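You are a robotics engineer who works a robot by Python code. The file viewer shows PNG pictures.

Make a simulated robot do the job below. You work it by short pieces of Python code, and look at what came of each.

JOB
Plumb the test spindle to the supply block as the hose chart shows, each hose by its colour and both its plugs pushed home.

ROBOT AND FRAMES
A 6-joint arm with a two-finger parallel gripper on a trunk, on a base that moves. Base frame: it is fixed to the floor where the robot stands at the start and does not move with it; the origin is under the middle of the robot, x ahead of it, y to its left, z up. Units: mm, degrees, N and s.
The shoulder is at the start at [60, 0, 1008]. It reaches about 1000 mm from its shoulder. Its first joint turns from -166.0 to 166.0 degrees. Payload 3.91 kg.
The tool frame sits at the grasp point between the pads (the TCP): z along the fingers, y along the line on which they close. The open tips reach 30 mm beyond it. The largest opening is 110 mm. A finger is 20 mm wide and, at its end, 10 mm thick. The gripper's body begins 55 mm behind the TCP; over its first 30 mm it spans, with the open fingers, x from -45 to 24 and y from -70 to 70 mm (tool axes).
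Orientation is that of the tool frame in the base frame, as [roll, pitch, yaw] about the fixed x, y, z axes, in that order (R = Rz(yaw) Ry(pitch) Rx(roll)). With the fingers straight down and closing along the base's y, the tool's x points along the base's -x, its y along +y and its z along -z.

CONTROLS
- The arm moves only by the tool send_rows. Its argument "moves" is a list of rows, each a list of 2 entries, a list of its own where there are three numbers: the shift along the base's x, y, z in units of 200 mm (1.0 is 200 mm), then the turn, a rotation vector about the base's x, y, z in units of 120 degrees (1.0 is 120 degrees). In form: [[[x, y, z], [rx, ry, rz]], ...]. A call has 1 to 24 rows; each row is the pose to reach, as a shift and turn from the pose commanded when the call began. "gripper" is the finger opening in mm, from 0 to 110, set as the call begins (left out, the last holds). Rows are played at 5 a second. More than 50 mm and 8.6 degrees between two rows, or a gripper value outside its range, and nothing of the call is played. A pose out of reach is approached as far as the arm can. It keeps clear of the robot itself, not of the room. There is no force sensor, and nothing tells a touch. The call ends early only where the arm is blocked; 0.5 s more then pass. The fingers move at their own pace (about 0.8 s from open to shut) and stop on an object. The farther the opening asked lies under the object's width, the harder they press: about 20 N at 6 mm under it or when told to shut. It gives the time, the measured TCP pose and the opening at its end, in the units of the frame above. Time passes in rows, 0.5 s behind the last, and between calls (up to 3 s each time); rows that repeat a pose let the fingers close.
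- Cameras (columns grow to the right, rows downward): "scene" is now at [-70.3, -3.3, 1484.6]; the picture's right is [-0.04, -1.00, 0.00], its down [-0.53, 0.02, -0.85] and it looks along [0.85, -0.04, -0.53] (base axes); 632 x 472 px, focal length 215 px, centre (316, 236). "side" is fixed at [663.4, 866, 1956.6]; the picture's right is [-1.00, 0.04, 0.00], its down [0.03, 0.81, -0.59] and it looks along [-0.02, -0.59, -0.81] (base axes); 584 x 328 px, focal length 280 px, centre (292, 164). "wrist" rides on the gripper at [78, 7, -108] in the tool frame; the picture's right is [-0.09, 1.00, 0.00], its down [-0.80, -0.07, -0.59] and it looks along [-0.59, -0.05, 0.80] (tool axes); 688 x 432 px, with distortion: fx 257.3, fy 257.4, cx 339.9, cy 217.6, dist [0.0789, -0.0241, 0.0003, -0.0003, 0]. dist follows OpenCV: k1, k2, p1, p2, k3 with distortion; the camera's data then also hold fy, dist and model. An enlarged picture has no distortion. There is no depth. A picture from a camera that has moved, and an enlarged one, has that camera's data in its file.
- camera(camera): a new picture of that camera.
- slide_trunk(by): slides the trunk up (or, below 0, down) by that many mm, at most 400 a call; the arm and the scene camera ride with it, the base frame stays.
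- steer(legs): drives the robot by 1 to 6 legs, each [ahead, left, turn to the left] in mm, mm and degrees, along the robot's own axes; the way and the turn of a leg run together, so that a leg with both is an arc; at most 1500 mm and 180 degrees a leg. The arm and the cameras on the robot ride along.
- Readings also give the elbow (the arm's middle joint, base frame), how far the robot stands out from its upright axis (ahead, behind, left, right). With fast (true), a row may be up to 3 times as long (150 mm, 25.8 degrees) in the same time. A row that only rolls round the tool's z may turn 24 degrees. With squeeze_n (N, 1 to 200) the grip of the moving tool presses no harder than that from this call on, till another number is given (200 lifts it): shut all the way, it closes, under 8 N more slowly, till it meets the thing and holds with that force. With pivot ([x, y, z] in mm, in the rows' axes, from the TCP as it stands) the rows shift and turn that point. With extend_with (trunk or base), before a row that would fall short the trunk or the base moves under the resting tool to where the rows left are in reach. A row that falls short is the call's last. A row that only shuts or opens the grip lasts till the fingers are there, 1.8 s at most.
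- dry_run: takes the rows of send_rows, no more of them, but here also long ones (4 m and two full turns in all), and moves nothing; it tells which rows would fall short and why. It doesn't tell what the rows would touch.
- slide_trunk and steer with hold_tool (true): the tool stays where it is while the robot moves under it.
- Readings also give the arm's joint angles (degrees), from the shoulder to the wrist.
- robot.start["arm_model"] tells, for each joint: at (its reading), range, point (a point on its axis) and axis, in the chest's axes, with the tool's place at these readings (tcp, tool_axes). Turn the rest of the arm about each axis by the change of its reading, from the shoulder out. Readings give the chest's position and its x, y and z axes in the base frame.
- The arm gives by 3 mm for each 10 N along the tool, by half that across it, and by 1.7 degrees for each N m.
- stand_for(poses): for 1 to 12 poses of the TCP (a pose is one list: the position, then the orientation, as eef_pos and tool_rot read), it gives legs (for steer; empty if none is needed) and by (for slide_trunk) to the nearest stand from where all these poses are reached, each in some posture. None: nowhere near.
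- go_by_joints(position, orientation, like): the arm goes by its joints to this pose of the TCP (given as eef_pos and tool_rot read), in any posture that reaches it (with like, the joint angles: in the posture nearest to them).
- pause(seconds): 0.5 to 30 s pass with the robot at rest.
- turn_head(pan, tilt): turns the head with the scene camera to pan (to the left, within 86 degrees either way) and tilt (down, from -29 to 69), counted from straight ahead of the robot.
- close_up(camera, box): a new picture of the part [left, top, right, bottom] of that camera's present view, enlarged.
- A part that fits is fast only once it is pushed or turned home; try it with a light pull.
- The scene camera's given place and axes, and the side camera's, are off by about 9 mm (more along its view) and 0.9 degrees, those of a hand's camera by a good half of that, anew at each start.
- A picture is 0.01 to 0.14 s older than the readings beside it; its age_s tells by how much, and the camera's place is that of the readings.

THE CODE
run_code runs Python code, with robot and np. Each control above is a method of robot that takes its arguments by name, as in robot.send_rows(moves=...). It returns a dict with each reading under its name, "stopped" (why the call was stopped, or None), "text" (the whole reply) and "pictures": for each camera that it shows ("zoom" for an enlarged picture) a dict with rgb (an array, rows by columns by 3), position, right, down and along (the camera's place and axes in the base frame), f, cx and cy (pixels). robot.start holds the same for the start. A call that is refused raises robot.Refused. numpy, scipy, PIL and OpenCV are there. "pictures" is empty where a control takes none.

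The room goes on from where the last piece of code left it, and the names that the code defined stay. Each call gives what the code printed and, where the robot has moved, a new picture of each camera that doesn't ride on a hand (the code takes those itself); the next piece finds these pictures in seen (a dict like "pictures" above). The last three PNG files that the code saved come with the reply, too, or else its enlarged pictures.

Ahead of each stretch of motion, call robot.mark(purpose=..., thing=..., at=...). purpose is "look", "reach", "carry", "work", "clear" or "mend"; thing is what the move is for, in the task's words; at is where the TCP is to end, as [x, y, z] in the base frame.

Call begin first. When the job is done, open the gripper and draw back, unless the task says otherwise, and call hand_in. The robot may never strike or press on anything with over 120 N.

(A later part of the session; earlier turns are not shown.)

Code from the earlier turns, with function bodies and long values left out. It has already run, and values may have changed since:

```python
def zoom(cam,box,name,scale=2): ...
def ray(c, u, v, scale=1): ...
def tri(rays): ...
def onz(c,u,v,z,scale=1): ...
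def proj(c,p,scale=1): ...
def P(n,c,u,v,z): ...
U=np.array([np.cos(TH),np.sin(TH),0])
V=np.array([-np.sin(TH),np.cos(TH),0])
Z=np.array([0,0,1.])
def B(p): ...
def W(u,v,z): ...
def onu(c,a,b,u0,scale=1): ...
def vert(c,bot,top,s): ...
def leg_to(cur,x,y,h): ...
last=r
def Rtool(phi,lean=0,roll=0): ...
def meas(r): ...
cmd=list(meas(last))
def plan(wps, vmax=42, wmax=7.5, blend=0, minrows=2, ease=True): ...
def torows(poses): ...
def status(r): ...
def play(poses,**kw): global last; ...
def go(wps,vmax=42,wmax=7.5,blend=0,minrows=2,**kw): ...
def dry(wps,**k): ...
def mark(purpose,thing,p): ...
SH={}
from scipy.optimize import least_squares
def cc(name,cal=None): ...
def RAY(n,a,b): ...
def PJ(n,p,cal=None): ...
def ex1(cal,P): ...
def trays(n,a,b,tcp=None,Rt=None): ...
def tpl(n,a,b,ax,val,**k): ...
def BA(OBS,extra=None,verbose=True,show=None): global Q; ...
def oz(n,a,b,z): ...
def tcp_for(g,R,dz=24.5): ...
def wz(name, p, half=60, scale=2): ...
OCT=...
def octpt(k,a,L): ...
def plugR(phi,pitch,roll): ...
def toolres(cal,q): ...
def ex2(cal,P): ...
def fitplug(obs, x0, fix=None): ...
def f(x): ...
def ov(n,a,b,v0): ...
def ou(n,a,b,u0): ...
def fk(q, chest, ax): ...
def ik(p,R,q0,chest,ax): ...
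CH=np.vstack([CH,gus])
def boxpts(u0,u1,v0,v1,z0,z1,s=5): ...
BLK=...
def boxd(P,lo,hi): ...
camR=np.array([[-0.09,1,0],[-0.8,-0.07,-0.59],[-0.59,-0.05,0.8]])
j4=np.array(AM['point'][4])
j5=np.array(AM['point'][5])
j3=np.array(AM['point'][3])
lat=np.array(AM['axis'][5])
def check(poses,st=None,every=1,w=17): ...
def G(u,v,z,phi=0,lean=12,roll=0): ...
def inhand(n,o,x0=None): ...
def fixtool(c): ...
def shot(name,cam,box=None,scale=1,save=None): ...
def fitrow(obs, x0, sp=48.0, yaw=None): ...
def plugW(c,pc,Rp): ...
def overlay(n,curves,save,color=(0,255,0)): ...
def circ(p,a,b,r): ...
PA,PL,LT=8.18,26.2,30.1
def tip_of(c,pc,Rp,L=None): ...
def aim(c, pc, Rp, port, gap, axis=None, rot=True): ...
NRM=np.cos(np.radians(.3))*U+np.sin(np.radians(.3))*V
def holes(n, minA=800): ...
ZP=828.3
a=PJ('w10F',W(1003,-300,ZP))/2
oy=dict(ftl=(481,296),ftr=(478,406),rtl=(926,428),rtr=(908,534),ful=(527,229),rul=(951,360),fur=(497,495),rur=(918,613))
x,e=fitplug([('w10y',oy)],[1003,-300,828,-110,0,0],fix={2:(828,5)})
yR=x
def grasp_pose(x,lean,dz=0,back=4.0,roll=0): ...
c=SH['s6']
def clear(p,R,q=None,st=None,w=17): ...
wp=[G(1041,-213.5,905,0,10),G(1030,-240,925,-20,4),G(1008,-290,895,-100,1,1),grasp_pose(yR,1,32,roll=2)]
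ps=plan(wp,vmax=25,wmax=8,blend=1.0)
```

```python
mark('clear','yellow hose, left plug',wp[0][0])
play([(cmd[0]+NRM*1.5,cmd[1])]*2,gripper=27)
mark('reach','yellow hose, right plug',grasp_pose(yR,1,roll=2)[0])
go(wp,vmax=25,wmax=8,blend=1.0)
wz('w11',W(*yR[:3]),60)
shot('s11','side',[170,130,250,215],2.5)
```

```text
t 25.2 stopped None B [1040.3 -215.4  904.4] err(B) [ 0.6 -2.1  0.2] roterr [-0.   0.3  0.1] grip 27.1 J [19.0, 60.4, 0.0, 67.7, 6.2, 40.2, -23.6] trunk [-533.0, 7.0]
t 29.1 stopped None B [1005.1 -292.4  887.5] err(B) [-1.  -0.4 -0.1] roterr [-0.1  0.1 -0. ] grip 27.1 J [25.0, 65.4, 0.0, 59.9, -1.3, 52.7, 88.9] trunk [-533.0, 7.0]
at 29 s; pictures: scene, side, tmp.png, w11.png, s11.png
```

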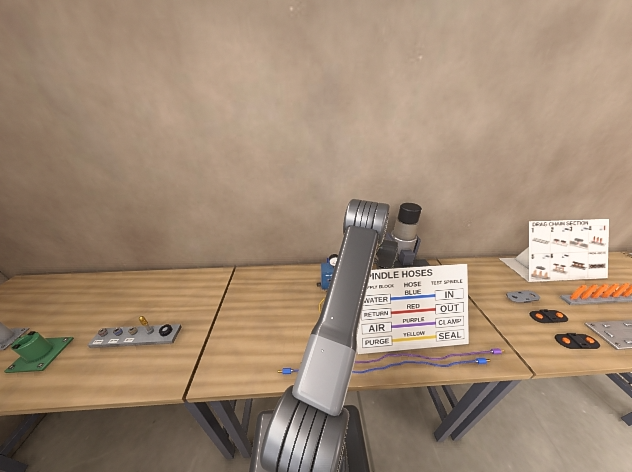

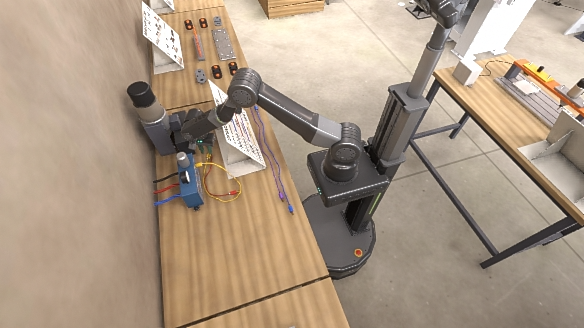

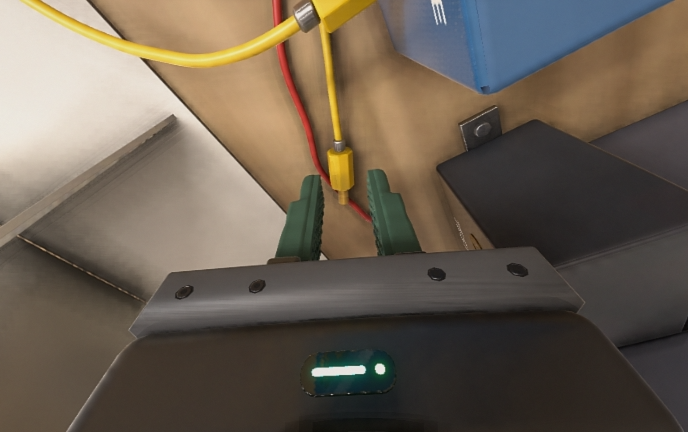

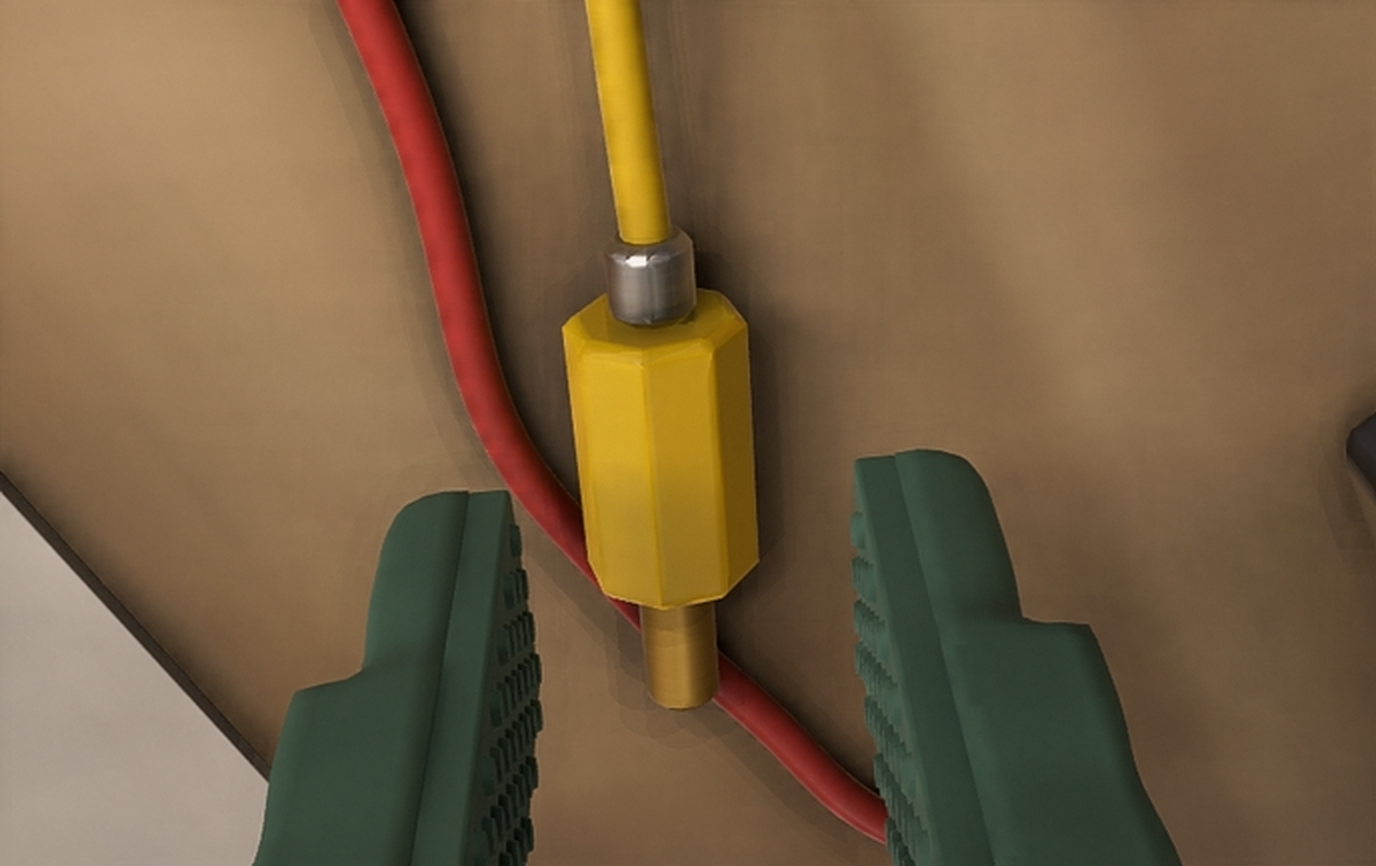

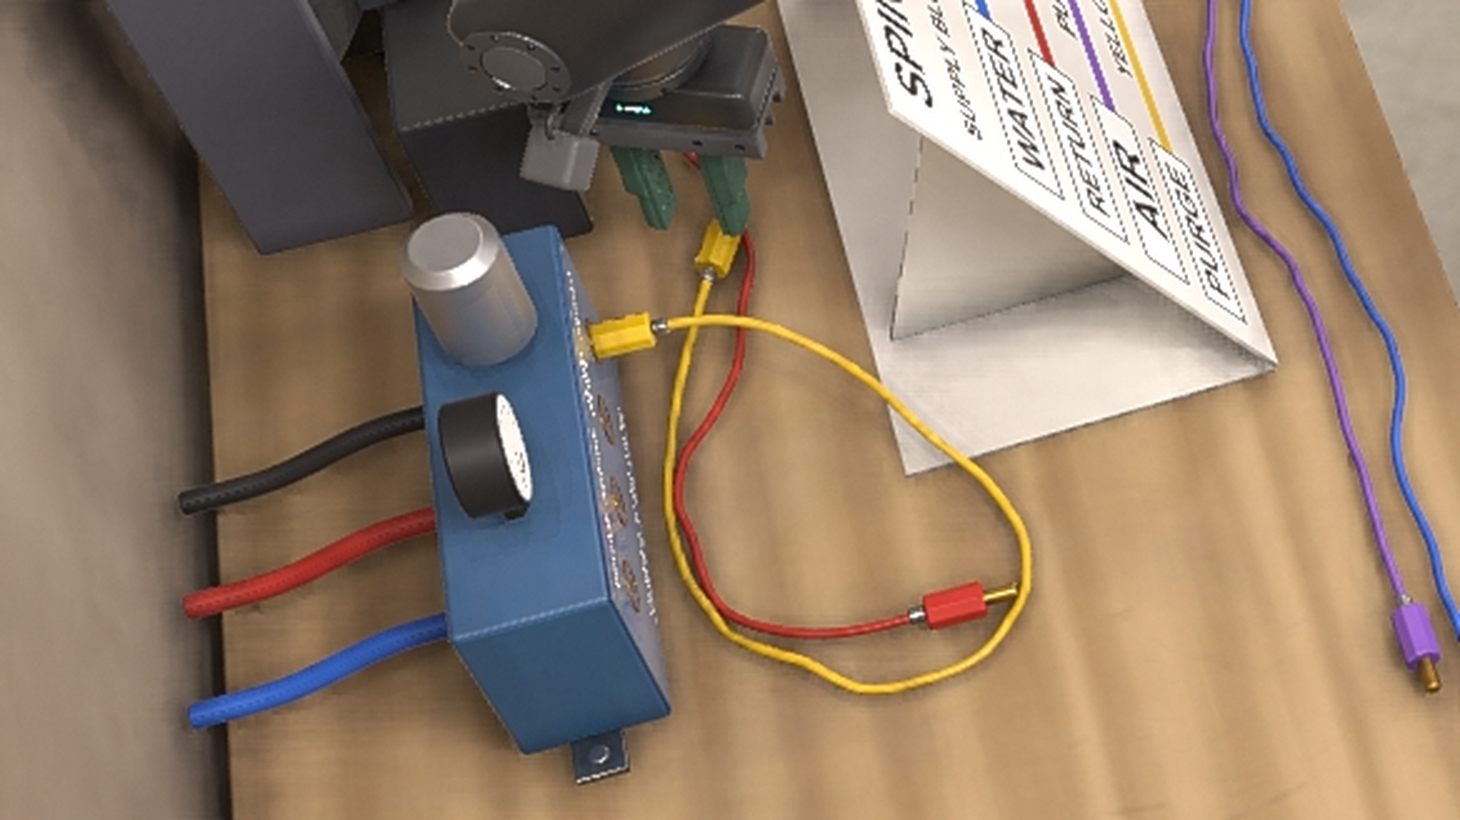

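```python
OCT.update(flr=(1,2,-1),fll=(1,-2,-1))
o11=dict(rtr=(643,366),ftr=(664,609),rur=(715,355),fur=(726,598),rtl=(580,358),ftl=(607,597),rlr=(748,325),flr=(759,558),rul=(563,328))
x,e=fitplug([('w11',o11)],yR);print(x,e)
x2,e=fitplug([('w11',o11),('w10y',oy)],yR);print(x2,e)
x3,e=fitplug([('w11',o11)],yR,fix={2:(829,5)});print(x3,e)
print(B(SH['w11']['tcp']-cmd[0]))
```

```text
[1002.2 -297.3  828.7 -114.3   -1.3   31.5] 1.555629965154628
[1003.6 -294.4  832.9 -112.8   -3.5   33.8] 6.857506293710739
[1002.3 -297.1  829.  -114.3   -1.5   31.5] 1.5197290546329707
[-2.5 -2.2  0. ]
at 29 s; pictures: none, as the robot has not moved
```

```python
def rel_cmd(c,pose,zabs=True):
    # shift a pose measured in picture c into commanded coordinates
    off=c['cmd'][0]-c['tcp']
    if zabs: off=off*np.array([1,1,0])
    return pose[0]+off,pose[1]
x3[2]=828.9
t=rel_cmd(SH['w11'],grasp_pose(x3,0.5,roll=2));print(B(t[0]),clear(*t,w=27))
mark('reach','yellow hose, right plug',t[0])
go([t],vmax=16)
play([tuple(cmd)]*2,gripper=0,squeeze_n=200)
shot('w12a','wrist',[290,160,405,232],2)
shot('w12F','wrist')
```

```text
[1005.6 -290.7  855.9] (array([24.9, 68.2,  0. , 59.8, -0.7, 49.8, 89.5]), 0.0, {'chart': ('fore', 16.3), 'blk': ('cam', 11.0)})
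t 30.2 stopped None B [1005.4 -291.6  855.2] err(B) [-0.2 -0.9 -0.7] roterr [ 0.  -0.1  0. ] grip 27.1 J [25.0, 68.4, 0.0, 59.5, -0.5, 50.0, 89.3] trunk [-533.0, 7.0]
t 31.2 stopped None B [1005.3 -292.2  855.7] err(B) [-0.3 -1.5 -0.2] roterr [ 0.  -0.1  0. ] grip 15.5 J [25.1, 68.4, 0.0, 59.4, -0.5, 50.1, 89.2] trunk [-533.0, 7.0]
at 31 s; pictures: scene, side, w12a.png, w12F.png
```

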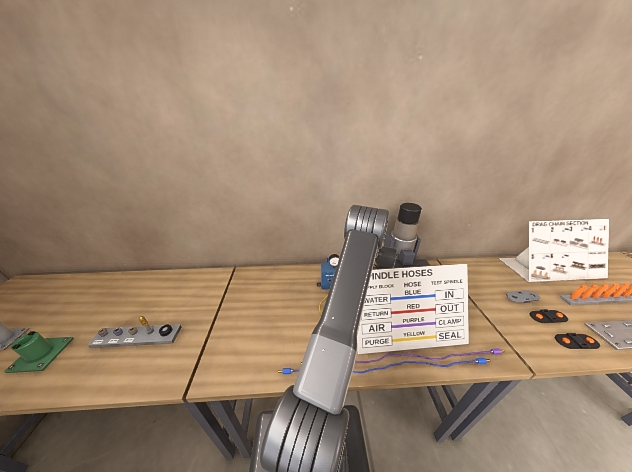

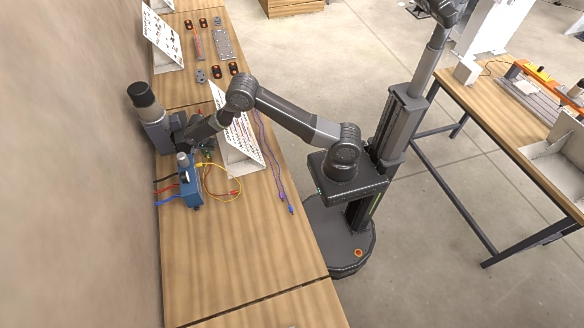

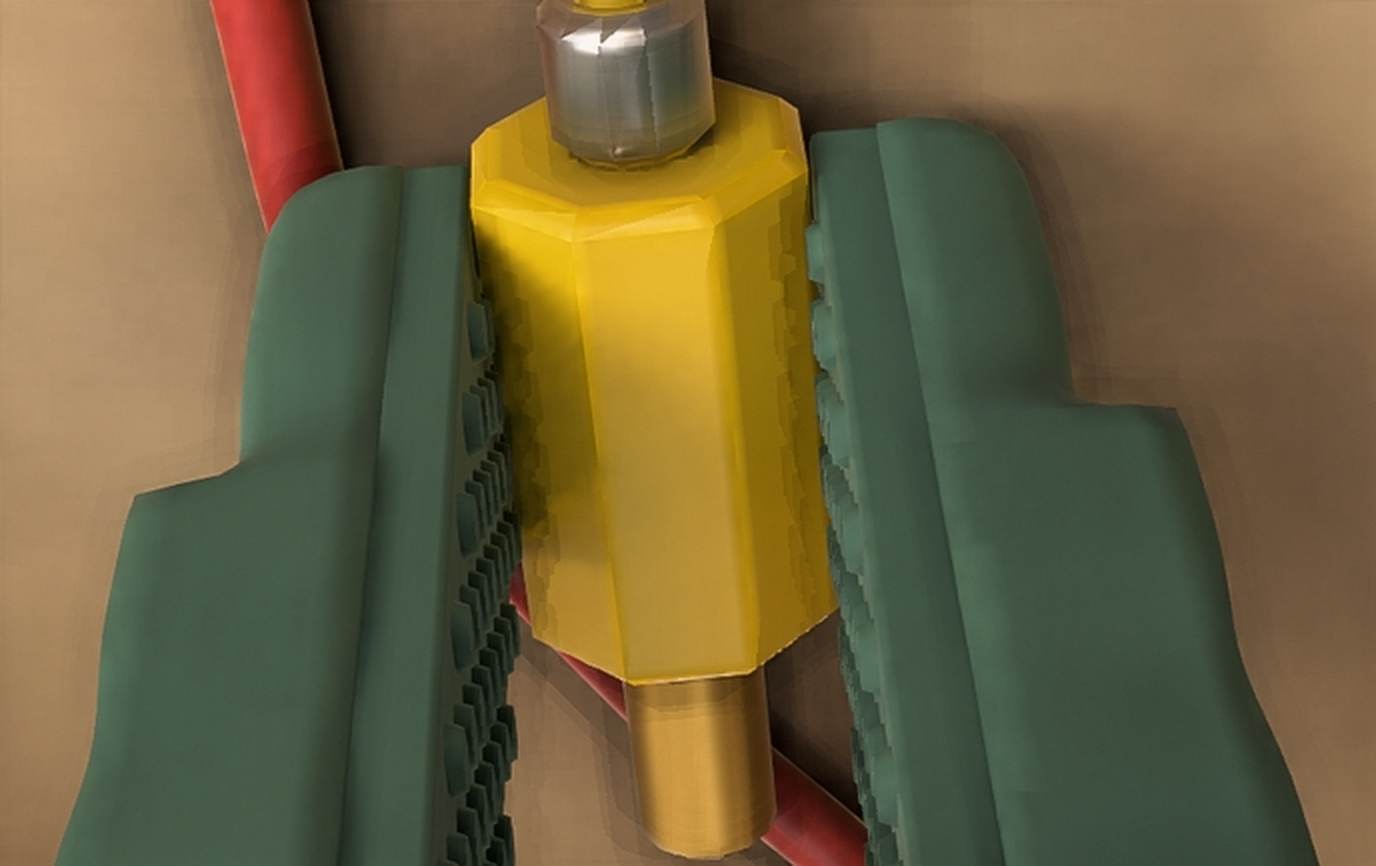

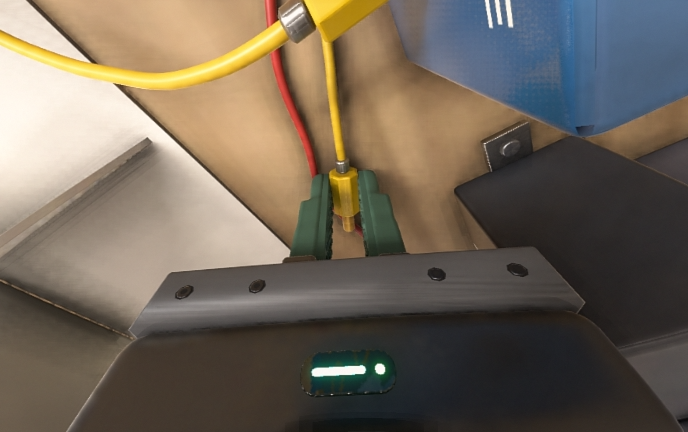

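```python
o12=dict(rtl=(575,241),rtr=(713,230),ftl=(625,680),ftr=(752,669),rul=(472,207),rur=(806,177),ful=(533,635),fur=(838,604),rll=(472,146),rlr=(799,111))
pc,Rp=inhand('w12a',o12)
def pre_pose(pc,Rp,port,gap,n=None):
    # tool pose with the plug along the normal, tip 'gap' before the port
    n=NRM if n is None else n
    lean=np.degrees(np.arctan2(Rp[2,0],-Rp[0,0]));R=Rtool(np.degrees(np.arctan2(n@V,n@U)),lean)
    return port-gap*n-R@(pc+Rp[:,0]*LT),R
SEAL=W(1065.4,-370.5,879.2)
t=pre_pose(pc,Rp,SEAL,6.5);t=(t[0]+W(0.5,1.2,0),t[1]);print(B(t[0]))
wp=[G(1005,-297,858,-108,0.5,1),G(1008,-335,882,-55,1),t]
ps=plan(wp,vmax=22,wmax=8,blend=1.2);check(ps)
```

```text
centre [-3.4, 0.09, 28.44] angles [0.52, -0.42, 0.84] axis [-1.0, 0.007, 0.009] rms 1.95
[1025.6 -369.8  907.6]
17 rows; worst {'chart': ('fore', 19.2, 0), 'blk': ('cam', 12.6, 0)} end {'chart': ('cam', 40.3), 'blk': ('fing', 30.0)} J [ 30.3  71.    0.   42.5   0.3  65.9 -31. ]
at 31 s; pictures: none, as the robot has not moved
```

```python
mark('carry','yellow hose, right plug to SEAL',t[0]+NRM*22.5)
play(ps)
def portshots(tag,ports):
    obs=[]
    shot(tag+'F','wrist',save='full')
    for i,p in enumerate(ports):
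        a,b=proj(cc(tag+'F'),p)
        if not(25<a<663 and 20<b<400): continue
        a0=np.clip(a-57,0,688-115);b0=np.clip(b-36,0,432-72)
        n=f'{tag}p{i}';_c=robot.close_up(camera='wrist',box=[int(a0),int(b0),int(a0)+115,int(b0)+72])['pictures']['zoom']
        _c=dict(_c);_c.update(cam='wrist',scale=2,cmd=(cmd[0].copy(),cmd[1].copy()));fixtool(_c);SH[n]=_c
        pr=PJ(n,p);hs=[h for h in holes(n) if np.hypot(h[0]-pr[0],h[1]-pr[1])<130]
        if hs: obs.append((n,i,hs[0][0]+1.0,hs[0][1]+0.7))
    return obs
SPN=[SEAL-48*i*V+0.25*i*U for i in range(4)]
obs=portshots('w13',SPN);print(obs)
def sidez(name,p,scale=2.5):
    a,b=PJ('s11',p);c=SH['s11'];x=((a+.5)/c['scale']-.5-c['cx'])/c['f'];y=((b+.5)/c['scale']-.5-c['cy'])/c['f']
    a,b=292+280.3*x,164+280.3*y
    return shot(name,'side',[a-12,b-10,a+24,b+10],scale)
shot('w13a','wrist',[290,178,405,250],2)
sidez('s13',SEAL)
```

```text
t 35.1 stopped None B [1025.9 -371.5  907.7] err(B) [ 0.3 -1.7  0.1] roterr [ 0.2  0.  -0.2] grip 15.5 J [30.4, 71.2, 0.0, 42.0, 0.5, 66.3, -31.1] trunk [-533.0, 7.0]
[('w13p1', 1, 687.8180541992188, 431.45643920898436), ('w13p2', 2, 687.1444702148438, 422.79335327148436), ('w13p3', 3, 680.5818481445312, 416.56434936523436)]
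at 35 s; pictures: scene, side, full.png, w13a.png, s13.png
```

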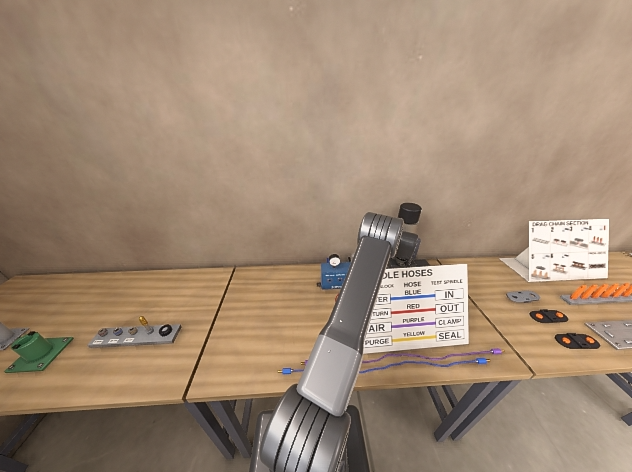

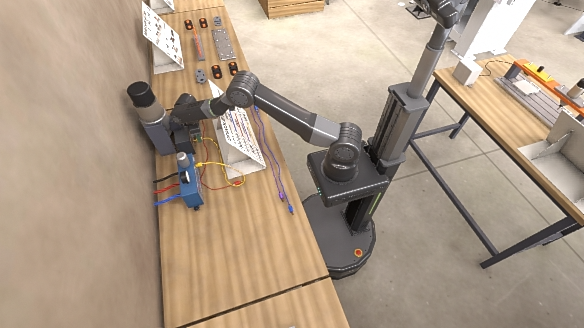

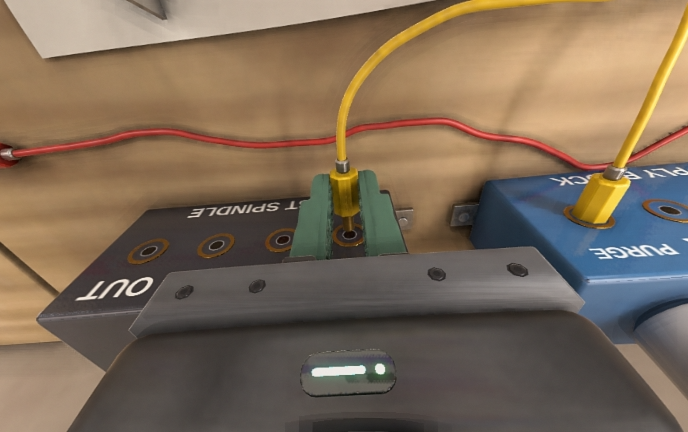

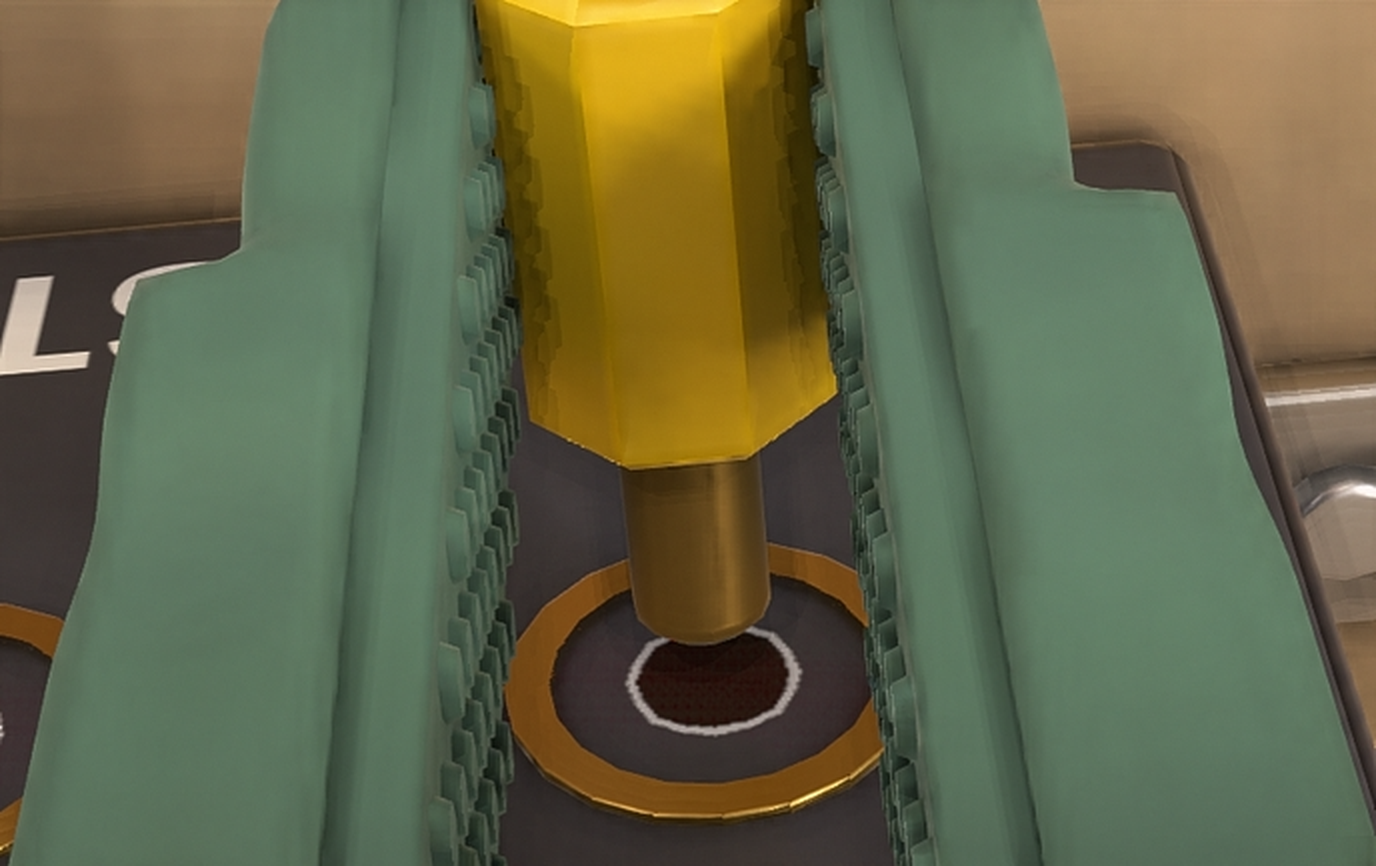

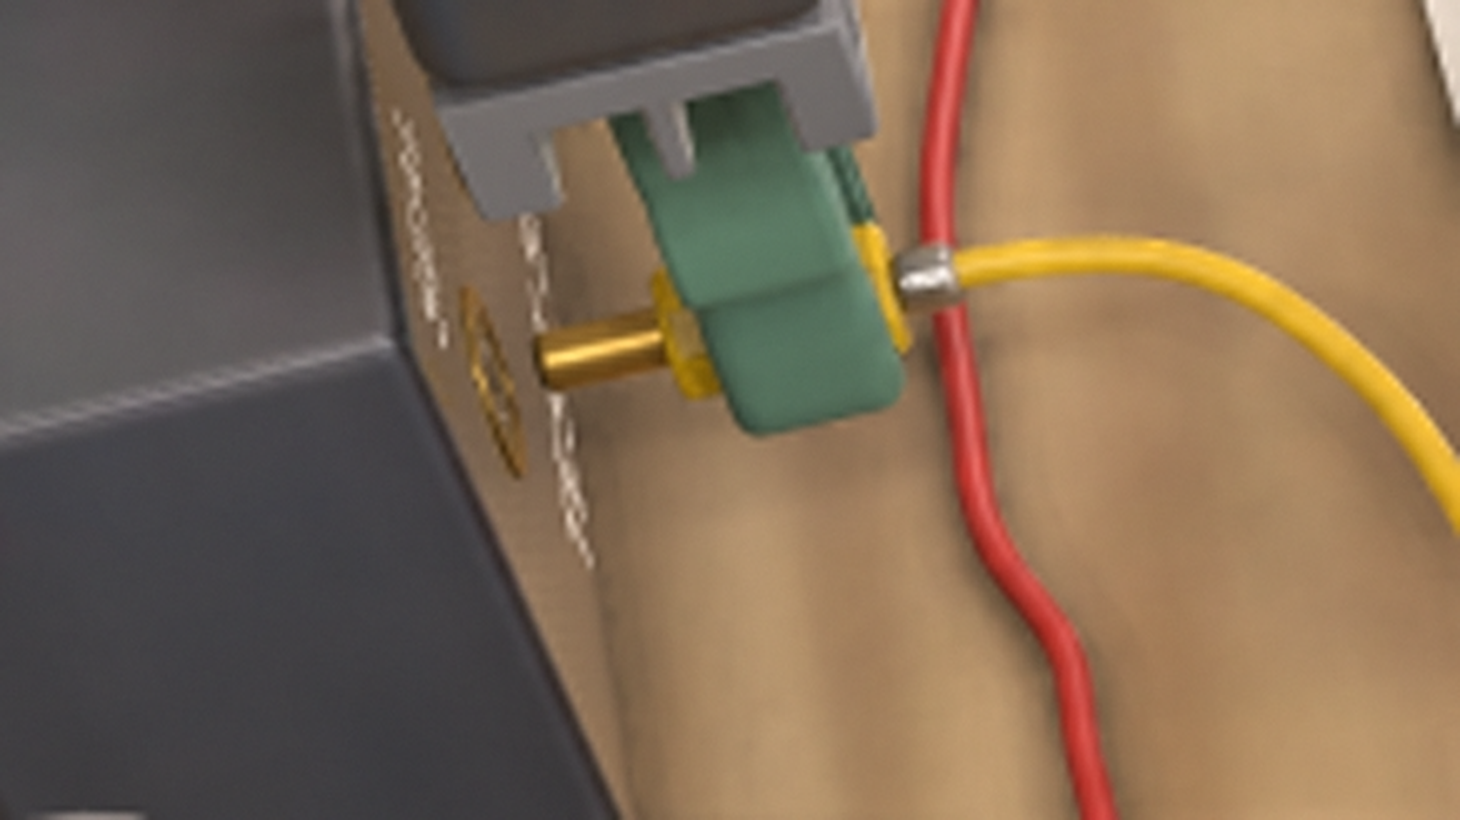

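```python
rowS=fitrow(obs+[('w13a',0,714,679)],B(SEAL))
o13=dict(rtl=(574,27),rtr=(717,14),ftl=(623,468),ftr=(748,458),ful=(531,423),fur=(836,393))
o13b={k:(v[0],v[1]-215.5) for k,v in o12.items() if k in('rul','rur','rll','rlr')}
pc,Rp=inhand('w13a',{**o13,**o13b})
def offset(wn,pc,Rp,port,sn=None,stip=None,sring=None):
    c=SH[wn];tip,ax=tip_of(c,pc,Rp);print('wrist only: tip-port',np.round(B(tip-port),2).tolist(),'axis',np.round(B(ax),3).tolist())
    d=tip-cc(wn)['position'];d/=np.linalg.norm(d);dl=0
    if sn:
        f=lambda x:(PJ(sn,tip+d*x[0])-PJ(sn,port-0.7*NRM))-(np.array(stip)-np.array(sring))
        s=least_squares(f,[0.]);dl=s.x[0];print('side: depth shift',round(dl,2),'res',s.fun,'tip-port',np.round(B(tip+d*dl-port),2).tolist())
    return tip-port,tip+d*dl-port
e0,e1=offset('w13a',pc,Rp,rowS[0],'s13',(541,366),(492,382))
tip,ax=tip_of(SH['w13a'],pc,Rp)
overlay('w13a',[circ(rowS[0],V,Z,4.7),circ(tip-ax*0.7,V,Z,3.7),circ(tip-ax*16,V,Z,3.7)],'ov.png')
```

```text
row [1065.06, -370.25, 878.61, 0.27, 0.13] [ 0.1  0.1  0.2  0.1 -0.2 -0.1 -0.2 -0.2  0.6]
centre [-3.03, -0.0, 27.65] angles [0.26, -0.04, 1.15] axis [-1.0, 0.001, 0.005] rms 1.71
wrist only: tip-port [-6.06, -0.33, 1.07] axis [1.0, 0.006, 0.003]
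side: depth shift -0.57 res [-6.3 -4.3] tip-port [-6.42, -0.33, 1.51]
at 35 s; pictures: ov.png
```

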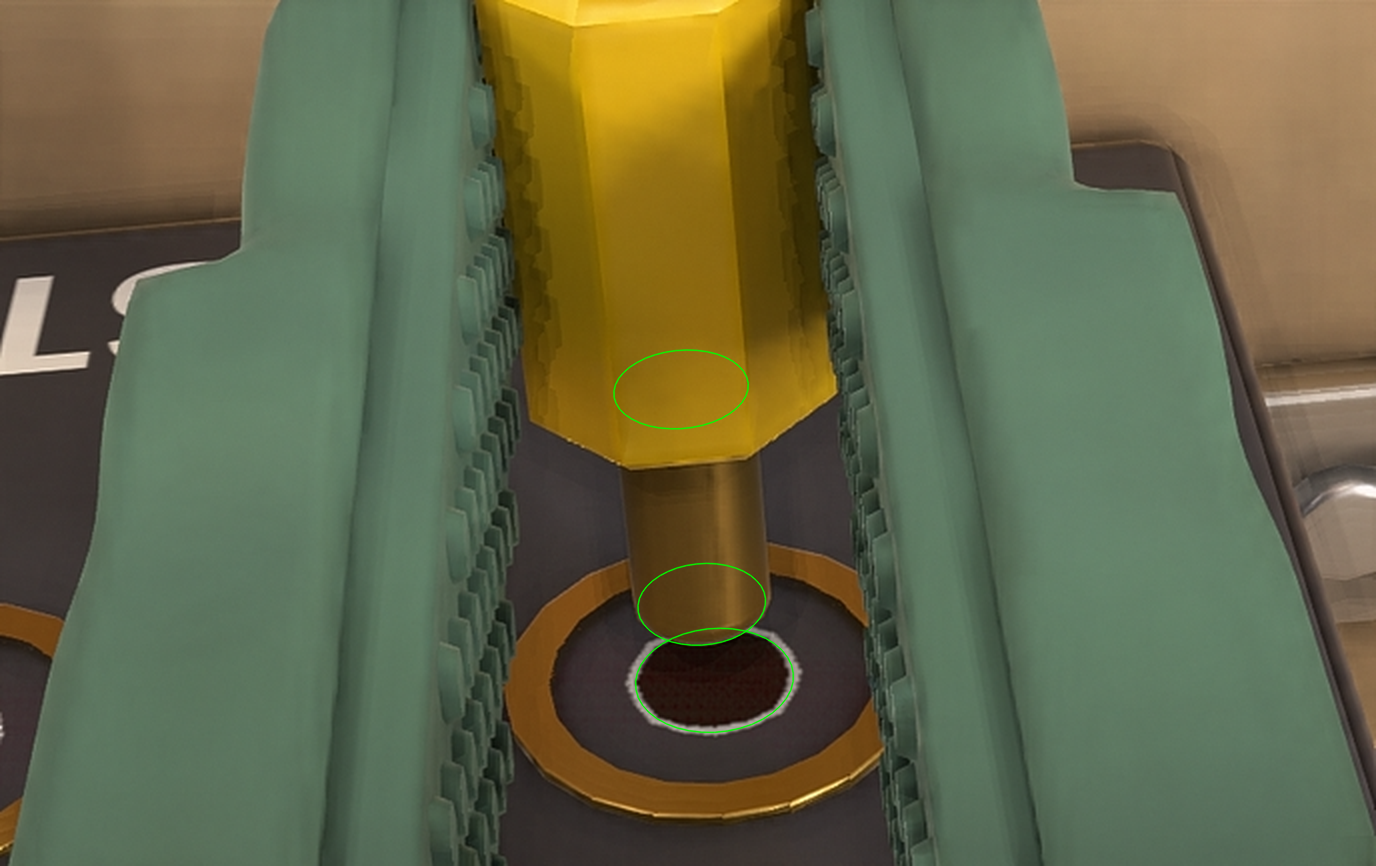

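```python
def enter(e,depth=4.0):
    gap=-(e@NRM);lat=e+gap*NRM;p=cmd[0]-lat;R=cmd[1]
    ds=[max(0,gap-5)*0.6+0.5,max(gap-3,1),gap-1,gap+1.5,gap+depth]
    r=play([(p+NRM*d,R) for d in ds]);return gap
mark('work','yellow hose, right plug into SEAL',cmd[0]+NRM*23)
enter(W(-6.3,-0.33,1.2))
shot('w14a','wrist',[290,178,405,250],1)
sidez('s14',SEAL,1.5)
```

```text
t 36.3 stopped None B [1035.6 -370.   907.2] err(B) [-0.4 -0.6  0.8] roterr [ 0.2  0.  -0.3] grip 15.5 J [30.0, 72.5, 0.0, 39.4, 0.5, 67.7, -30.6] trunk [-533.0, 7.0]
at 36 s; pictures: scene, side, w14a.png, s14.png
```

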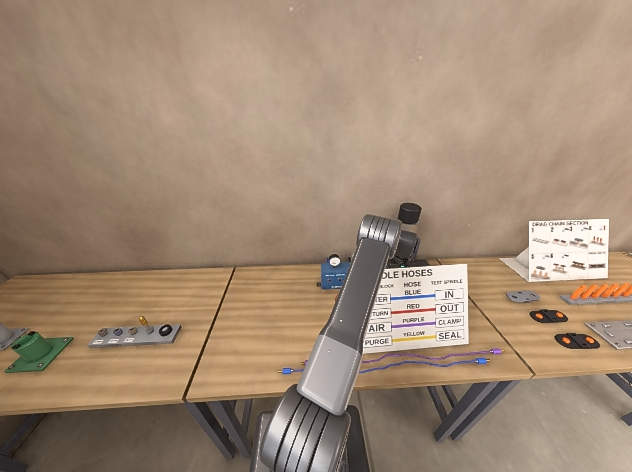

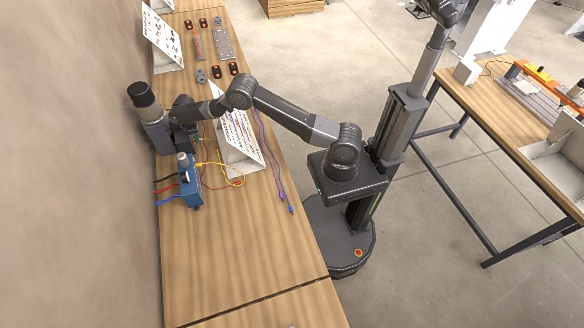

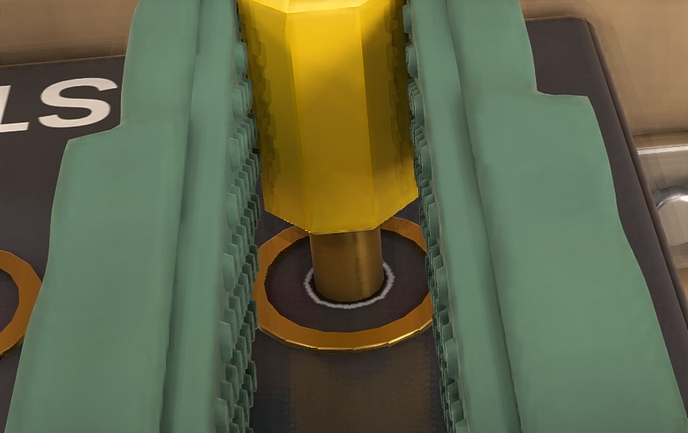

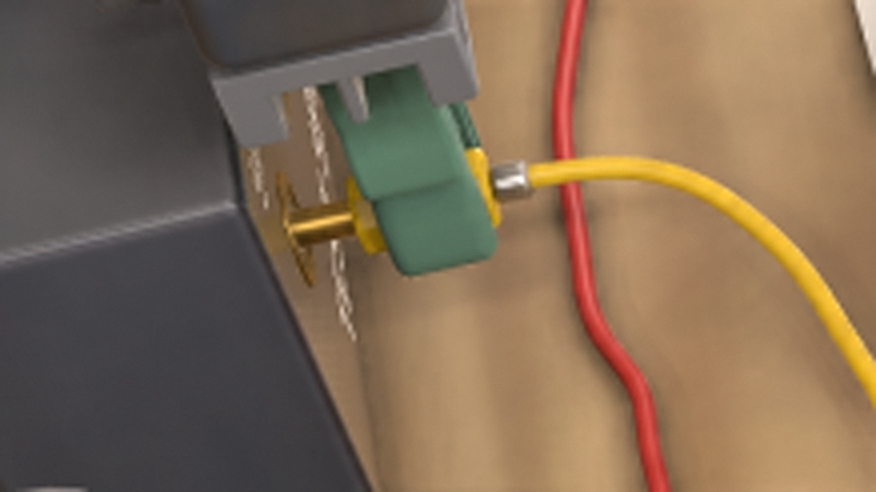

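```python
def press(d):
    p=cmd[0].copy();R=cmd[1]
    play([(p+NRM*d*k,R) for k in (0.25,0.55,0.78,0.92,1.0)])
press(16.2)
shot('w15a','wrist',[290,178,405,250],2)
sidez('s15',SEAL,1.5)
obs=portshots('w15',SPN);r15=fitrow(obs,B(SEAL))
print(B(SH['w15a']['tcp']-cmd[0]))
```

```text
t 37.5 stopped None B [1046.8 -371.7  906.3] err(B) [-5.4 -2.3 -0.1] roterr [ 0.1  0.8 -0.1] grip 15.5 J [29.3, 74.5, 0.0, 35.0, -0.1, 70.7, -29.8] trunk [-533.0, 7.0]
row [1064.87, -369.68, 879.42, 0.25, 0.08] [-0.2 -0.1  0.4  0.2 -0.2 -0.   0.4]
[-4.4 -0.5  1.4]
at 38 s; pictures: scene, side, w15a.png, s15.png, full.png
```

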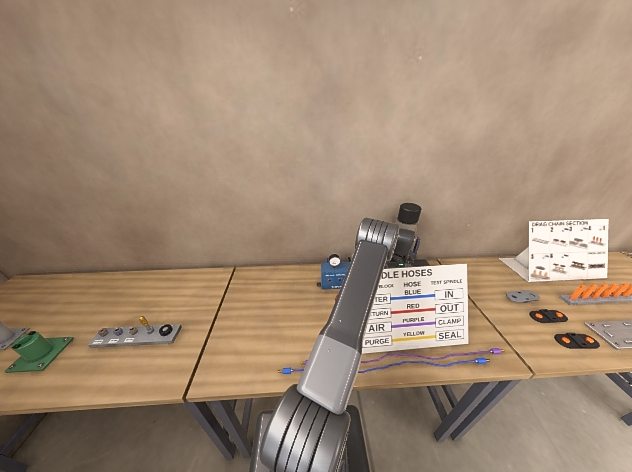

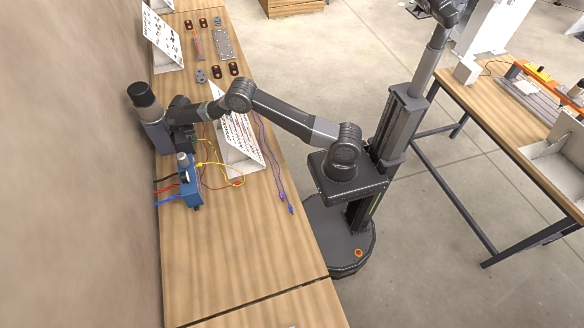

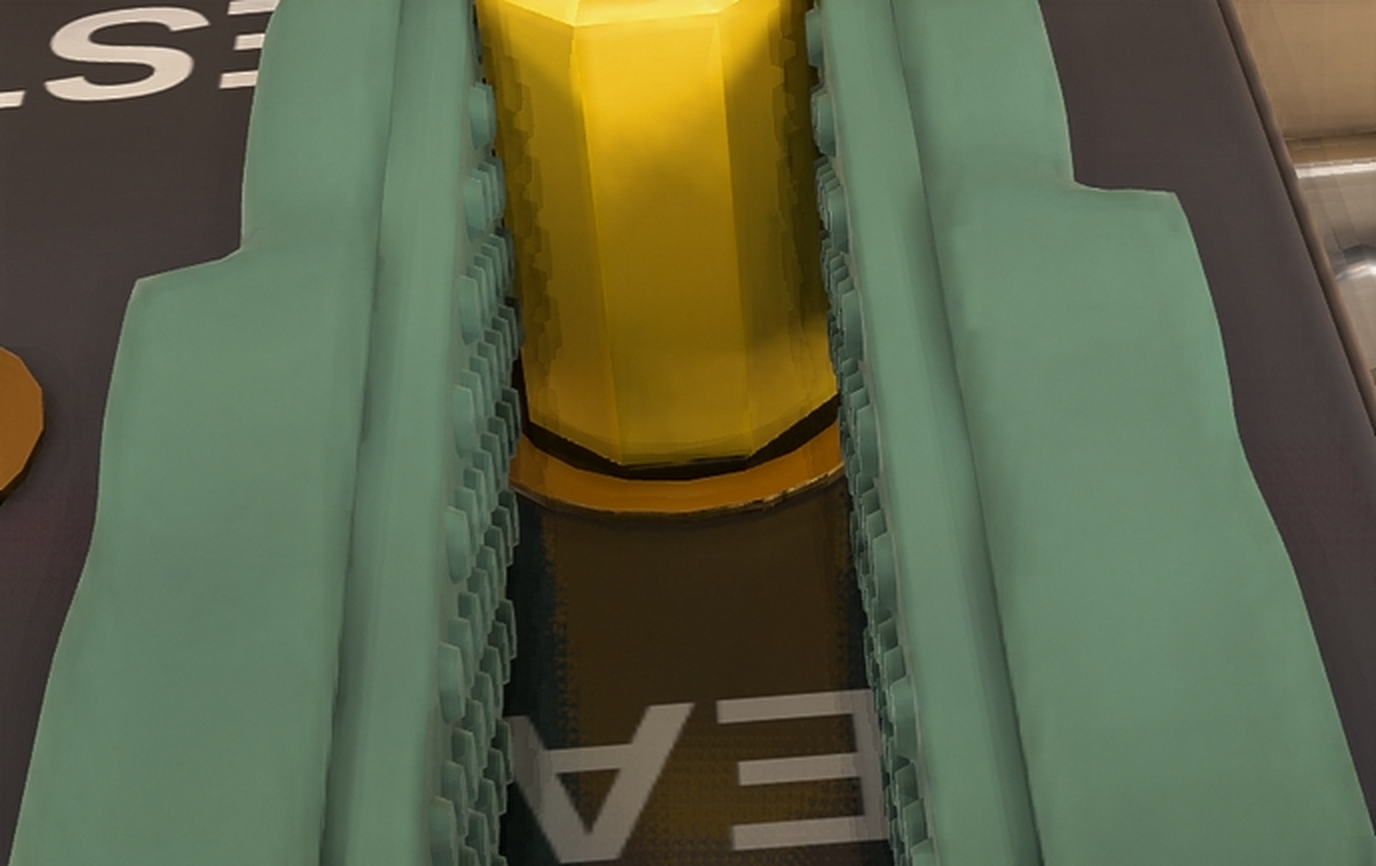

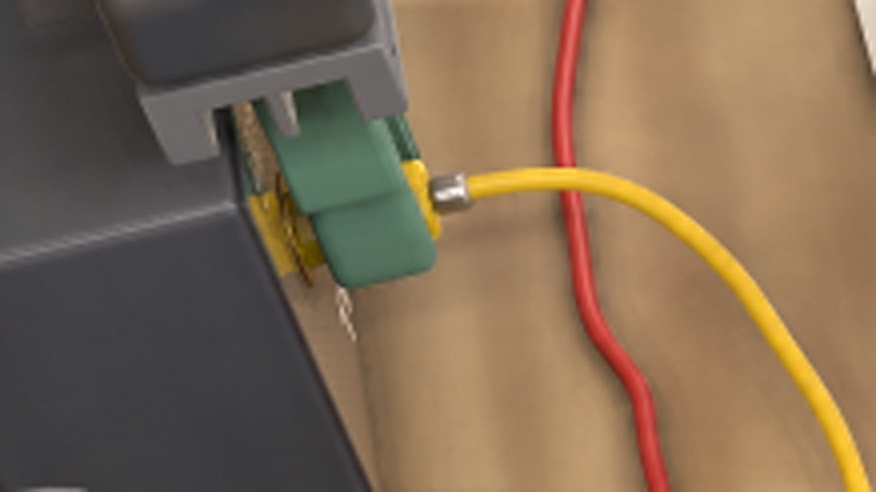

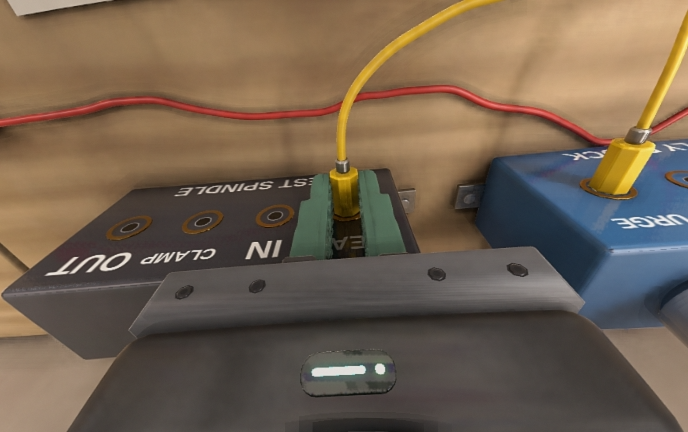

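```python
def seatgap(n,pts,port): return [round(float((oz(n,a,b,port[2]+8.18)-port)@NRM),2) for a,b in pts]
print('front edge to face',seatgap('w15a',[(623,466),(748,457)],r15[0]))
def pull(d,thing):
    p=cmd[0].copy();R=cmd[1];mark('work',thing+': light pull',p-NRM*d)
    play([(p-NRM*d*k,R) for k in (0.4,0.75,1.0)])
pull(6.5,'yellow hose, right plug')
shot('w16a','wrist',[290,178,405,250],1)
print(B(SH['w16a']['tcp']-cmd[0]))
shot('s16','side',[170,130,270,215],2.5)
```

```text
front edge to face [-0.73, -0.64]
t 38.4 stopped None B [1046.4 -371.5  906. ] err(B) [ 0.7 -2.1 -0.4] roterr [-0.1  0.2 -0.2] grip 15.5 J [29.4, 73.8, 0.0, 36.5, 0.1, 69.2, -29.9] trunk [-533.0, 7.0]
[ 1.8 -1.2  0.3]
at 38 s; pictures: scene, side, w16a.png, s16.png
```

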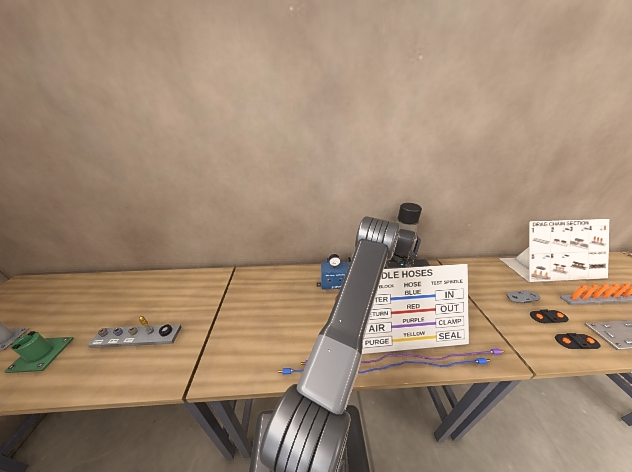

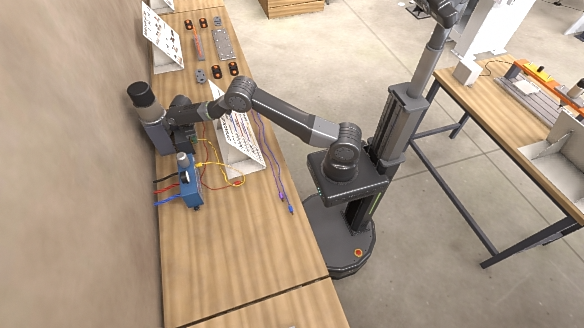

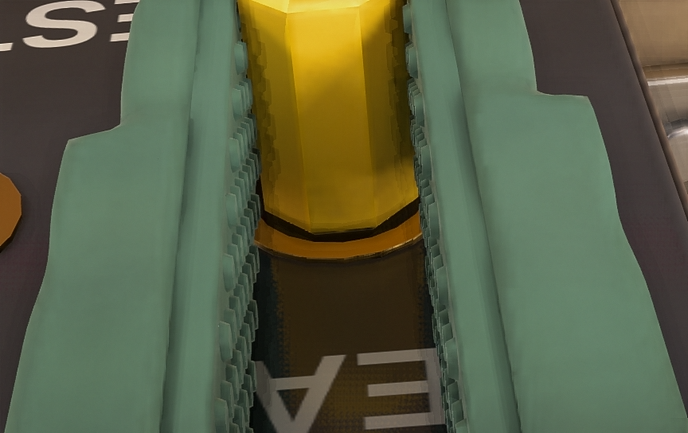

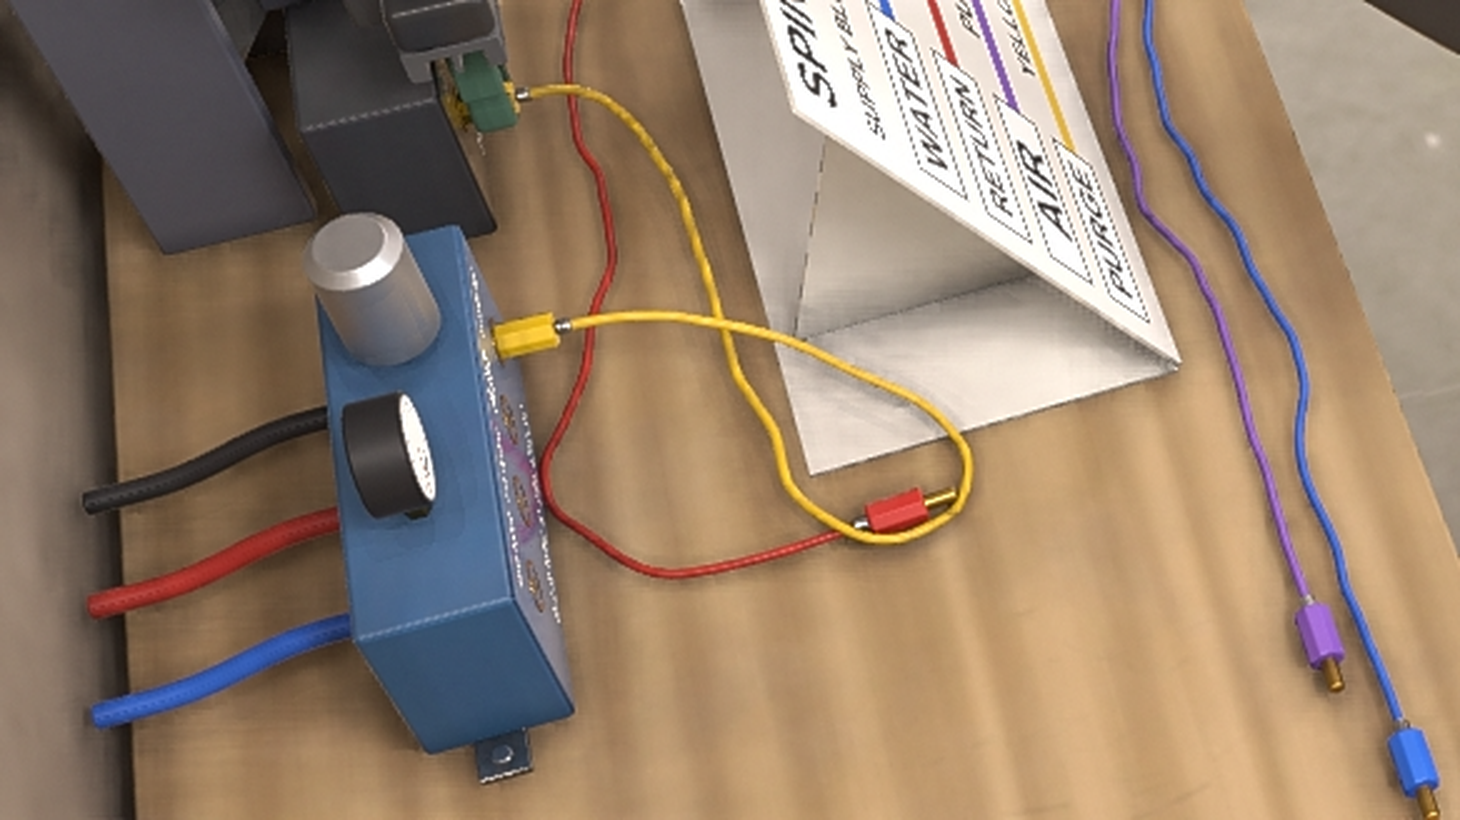

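```python
shot('s16r','side',[218,165,258,195],2.5)
shot('h16r','scene',[300,275,375,335],2)
```

```text
at 38 s; pictures: s16r.png, h16r.png
```

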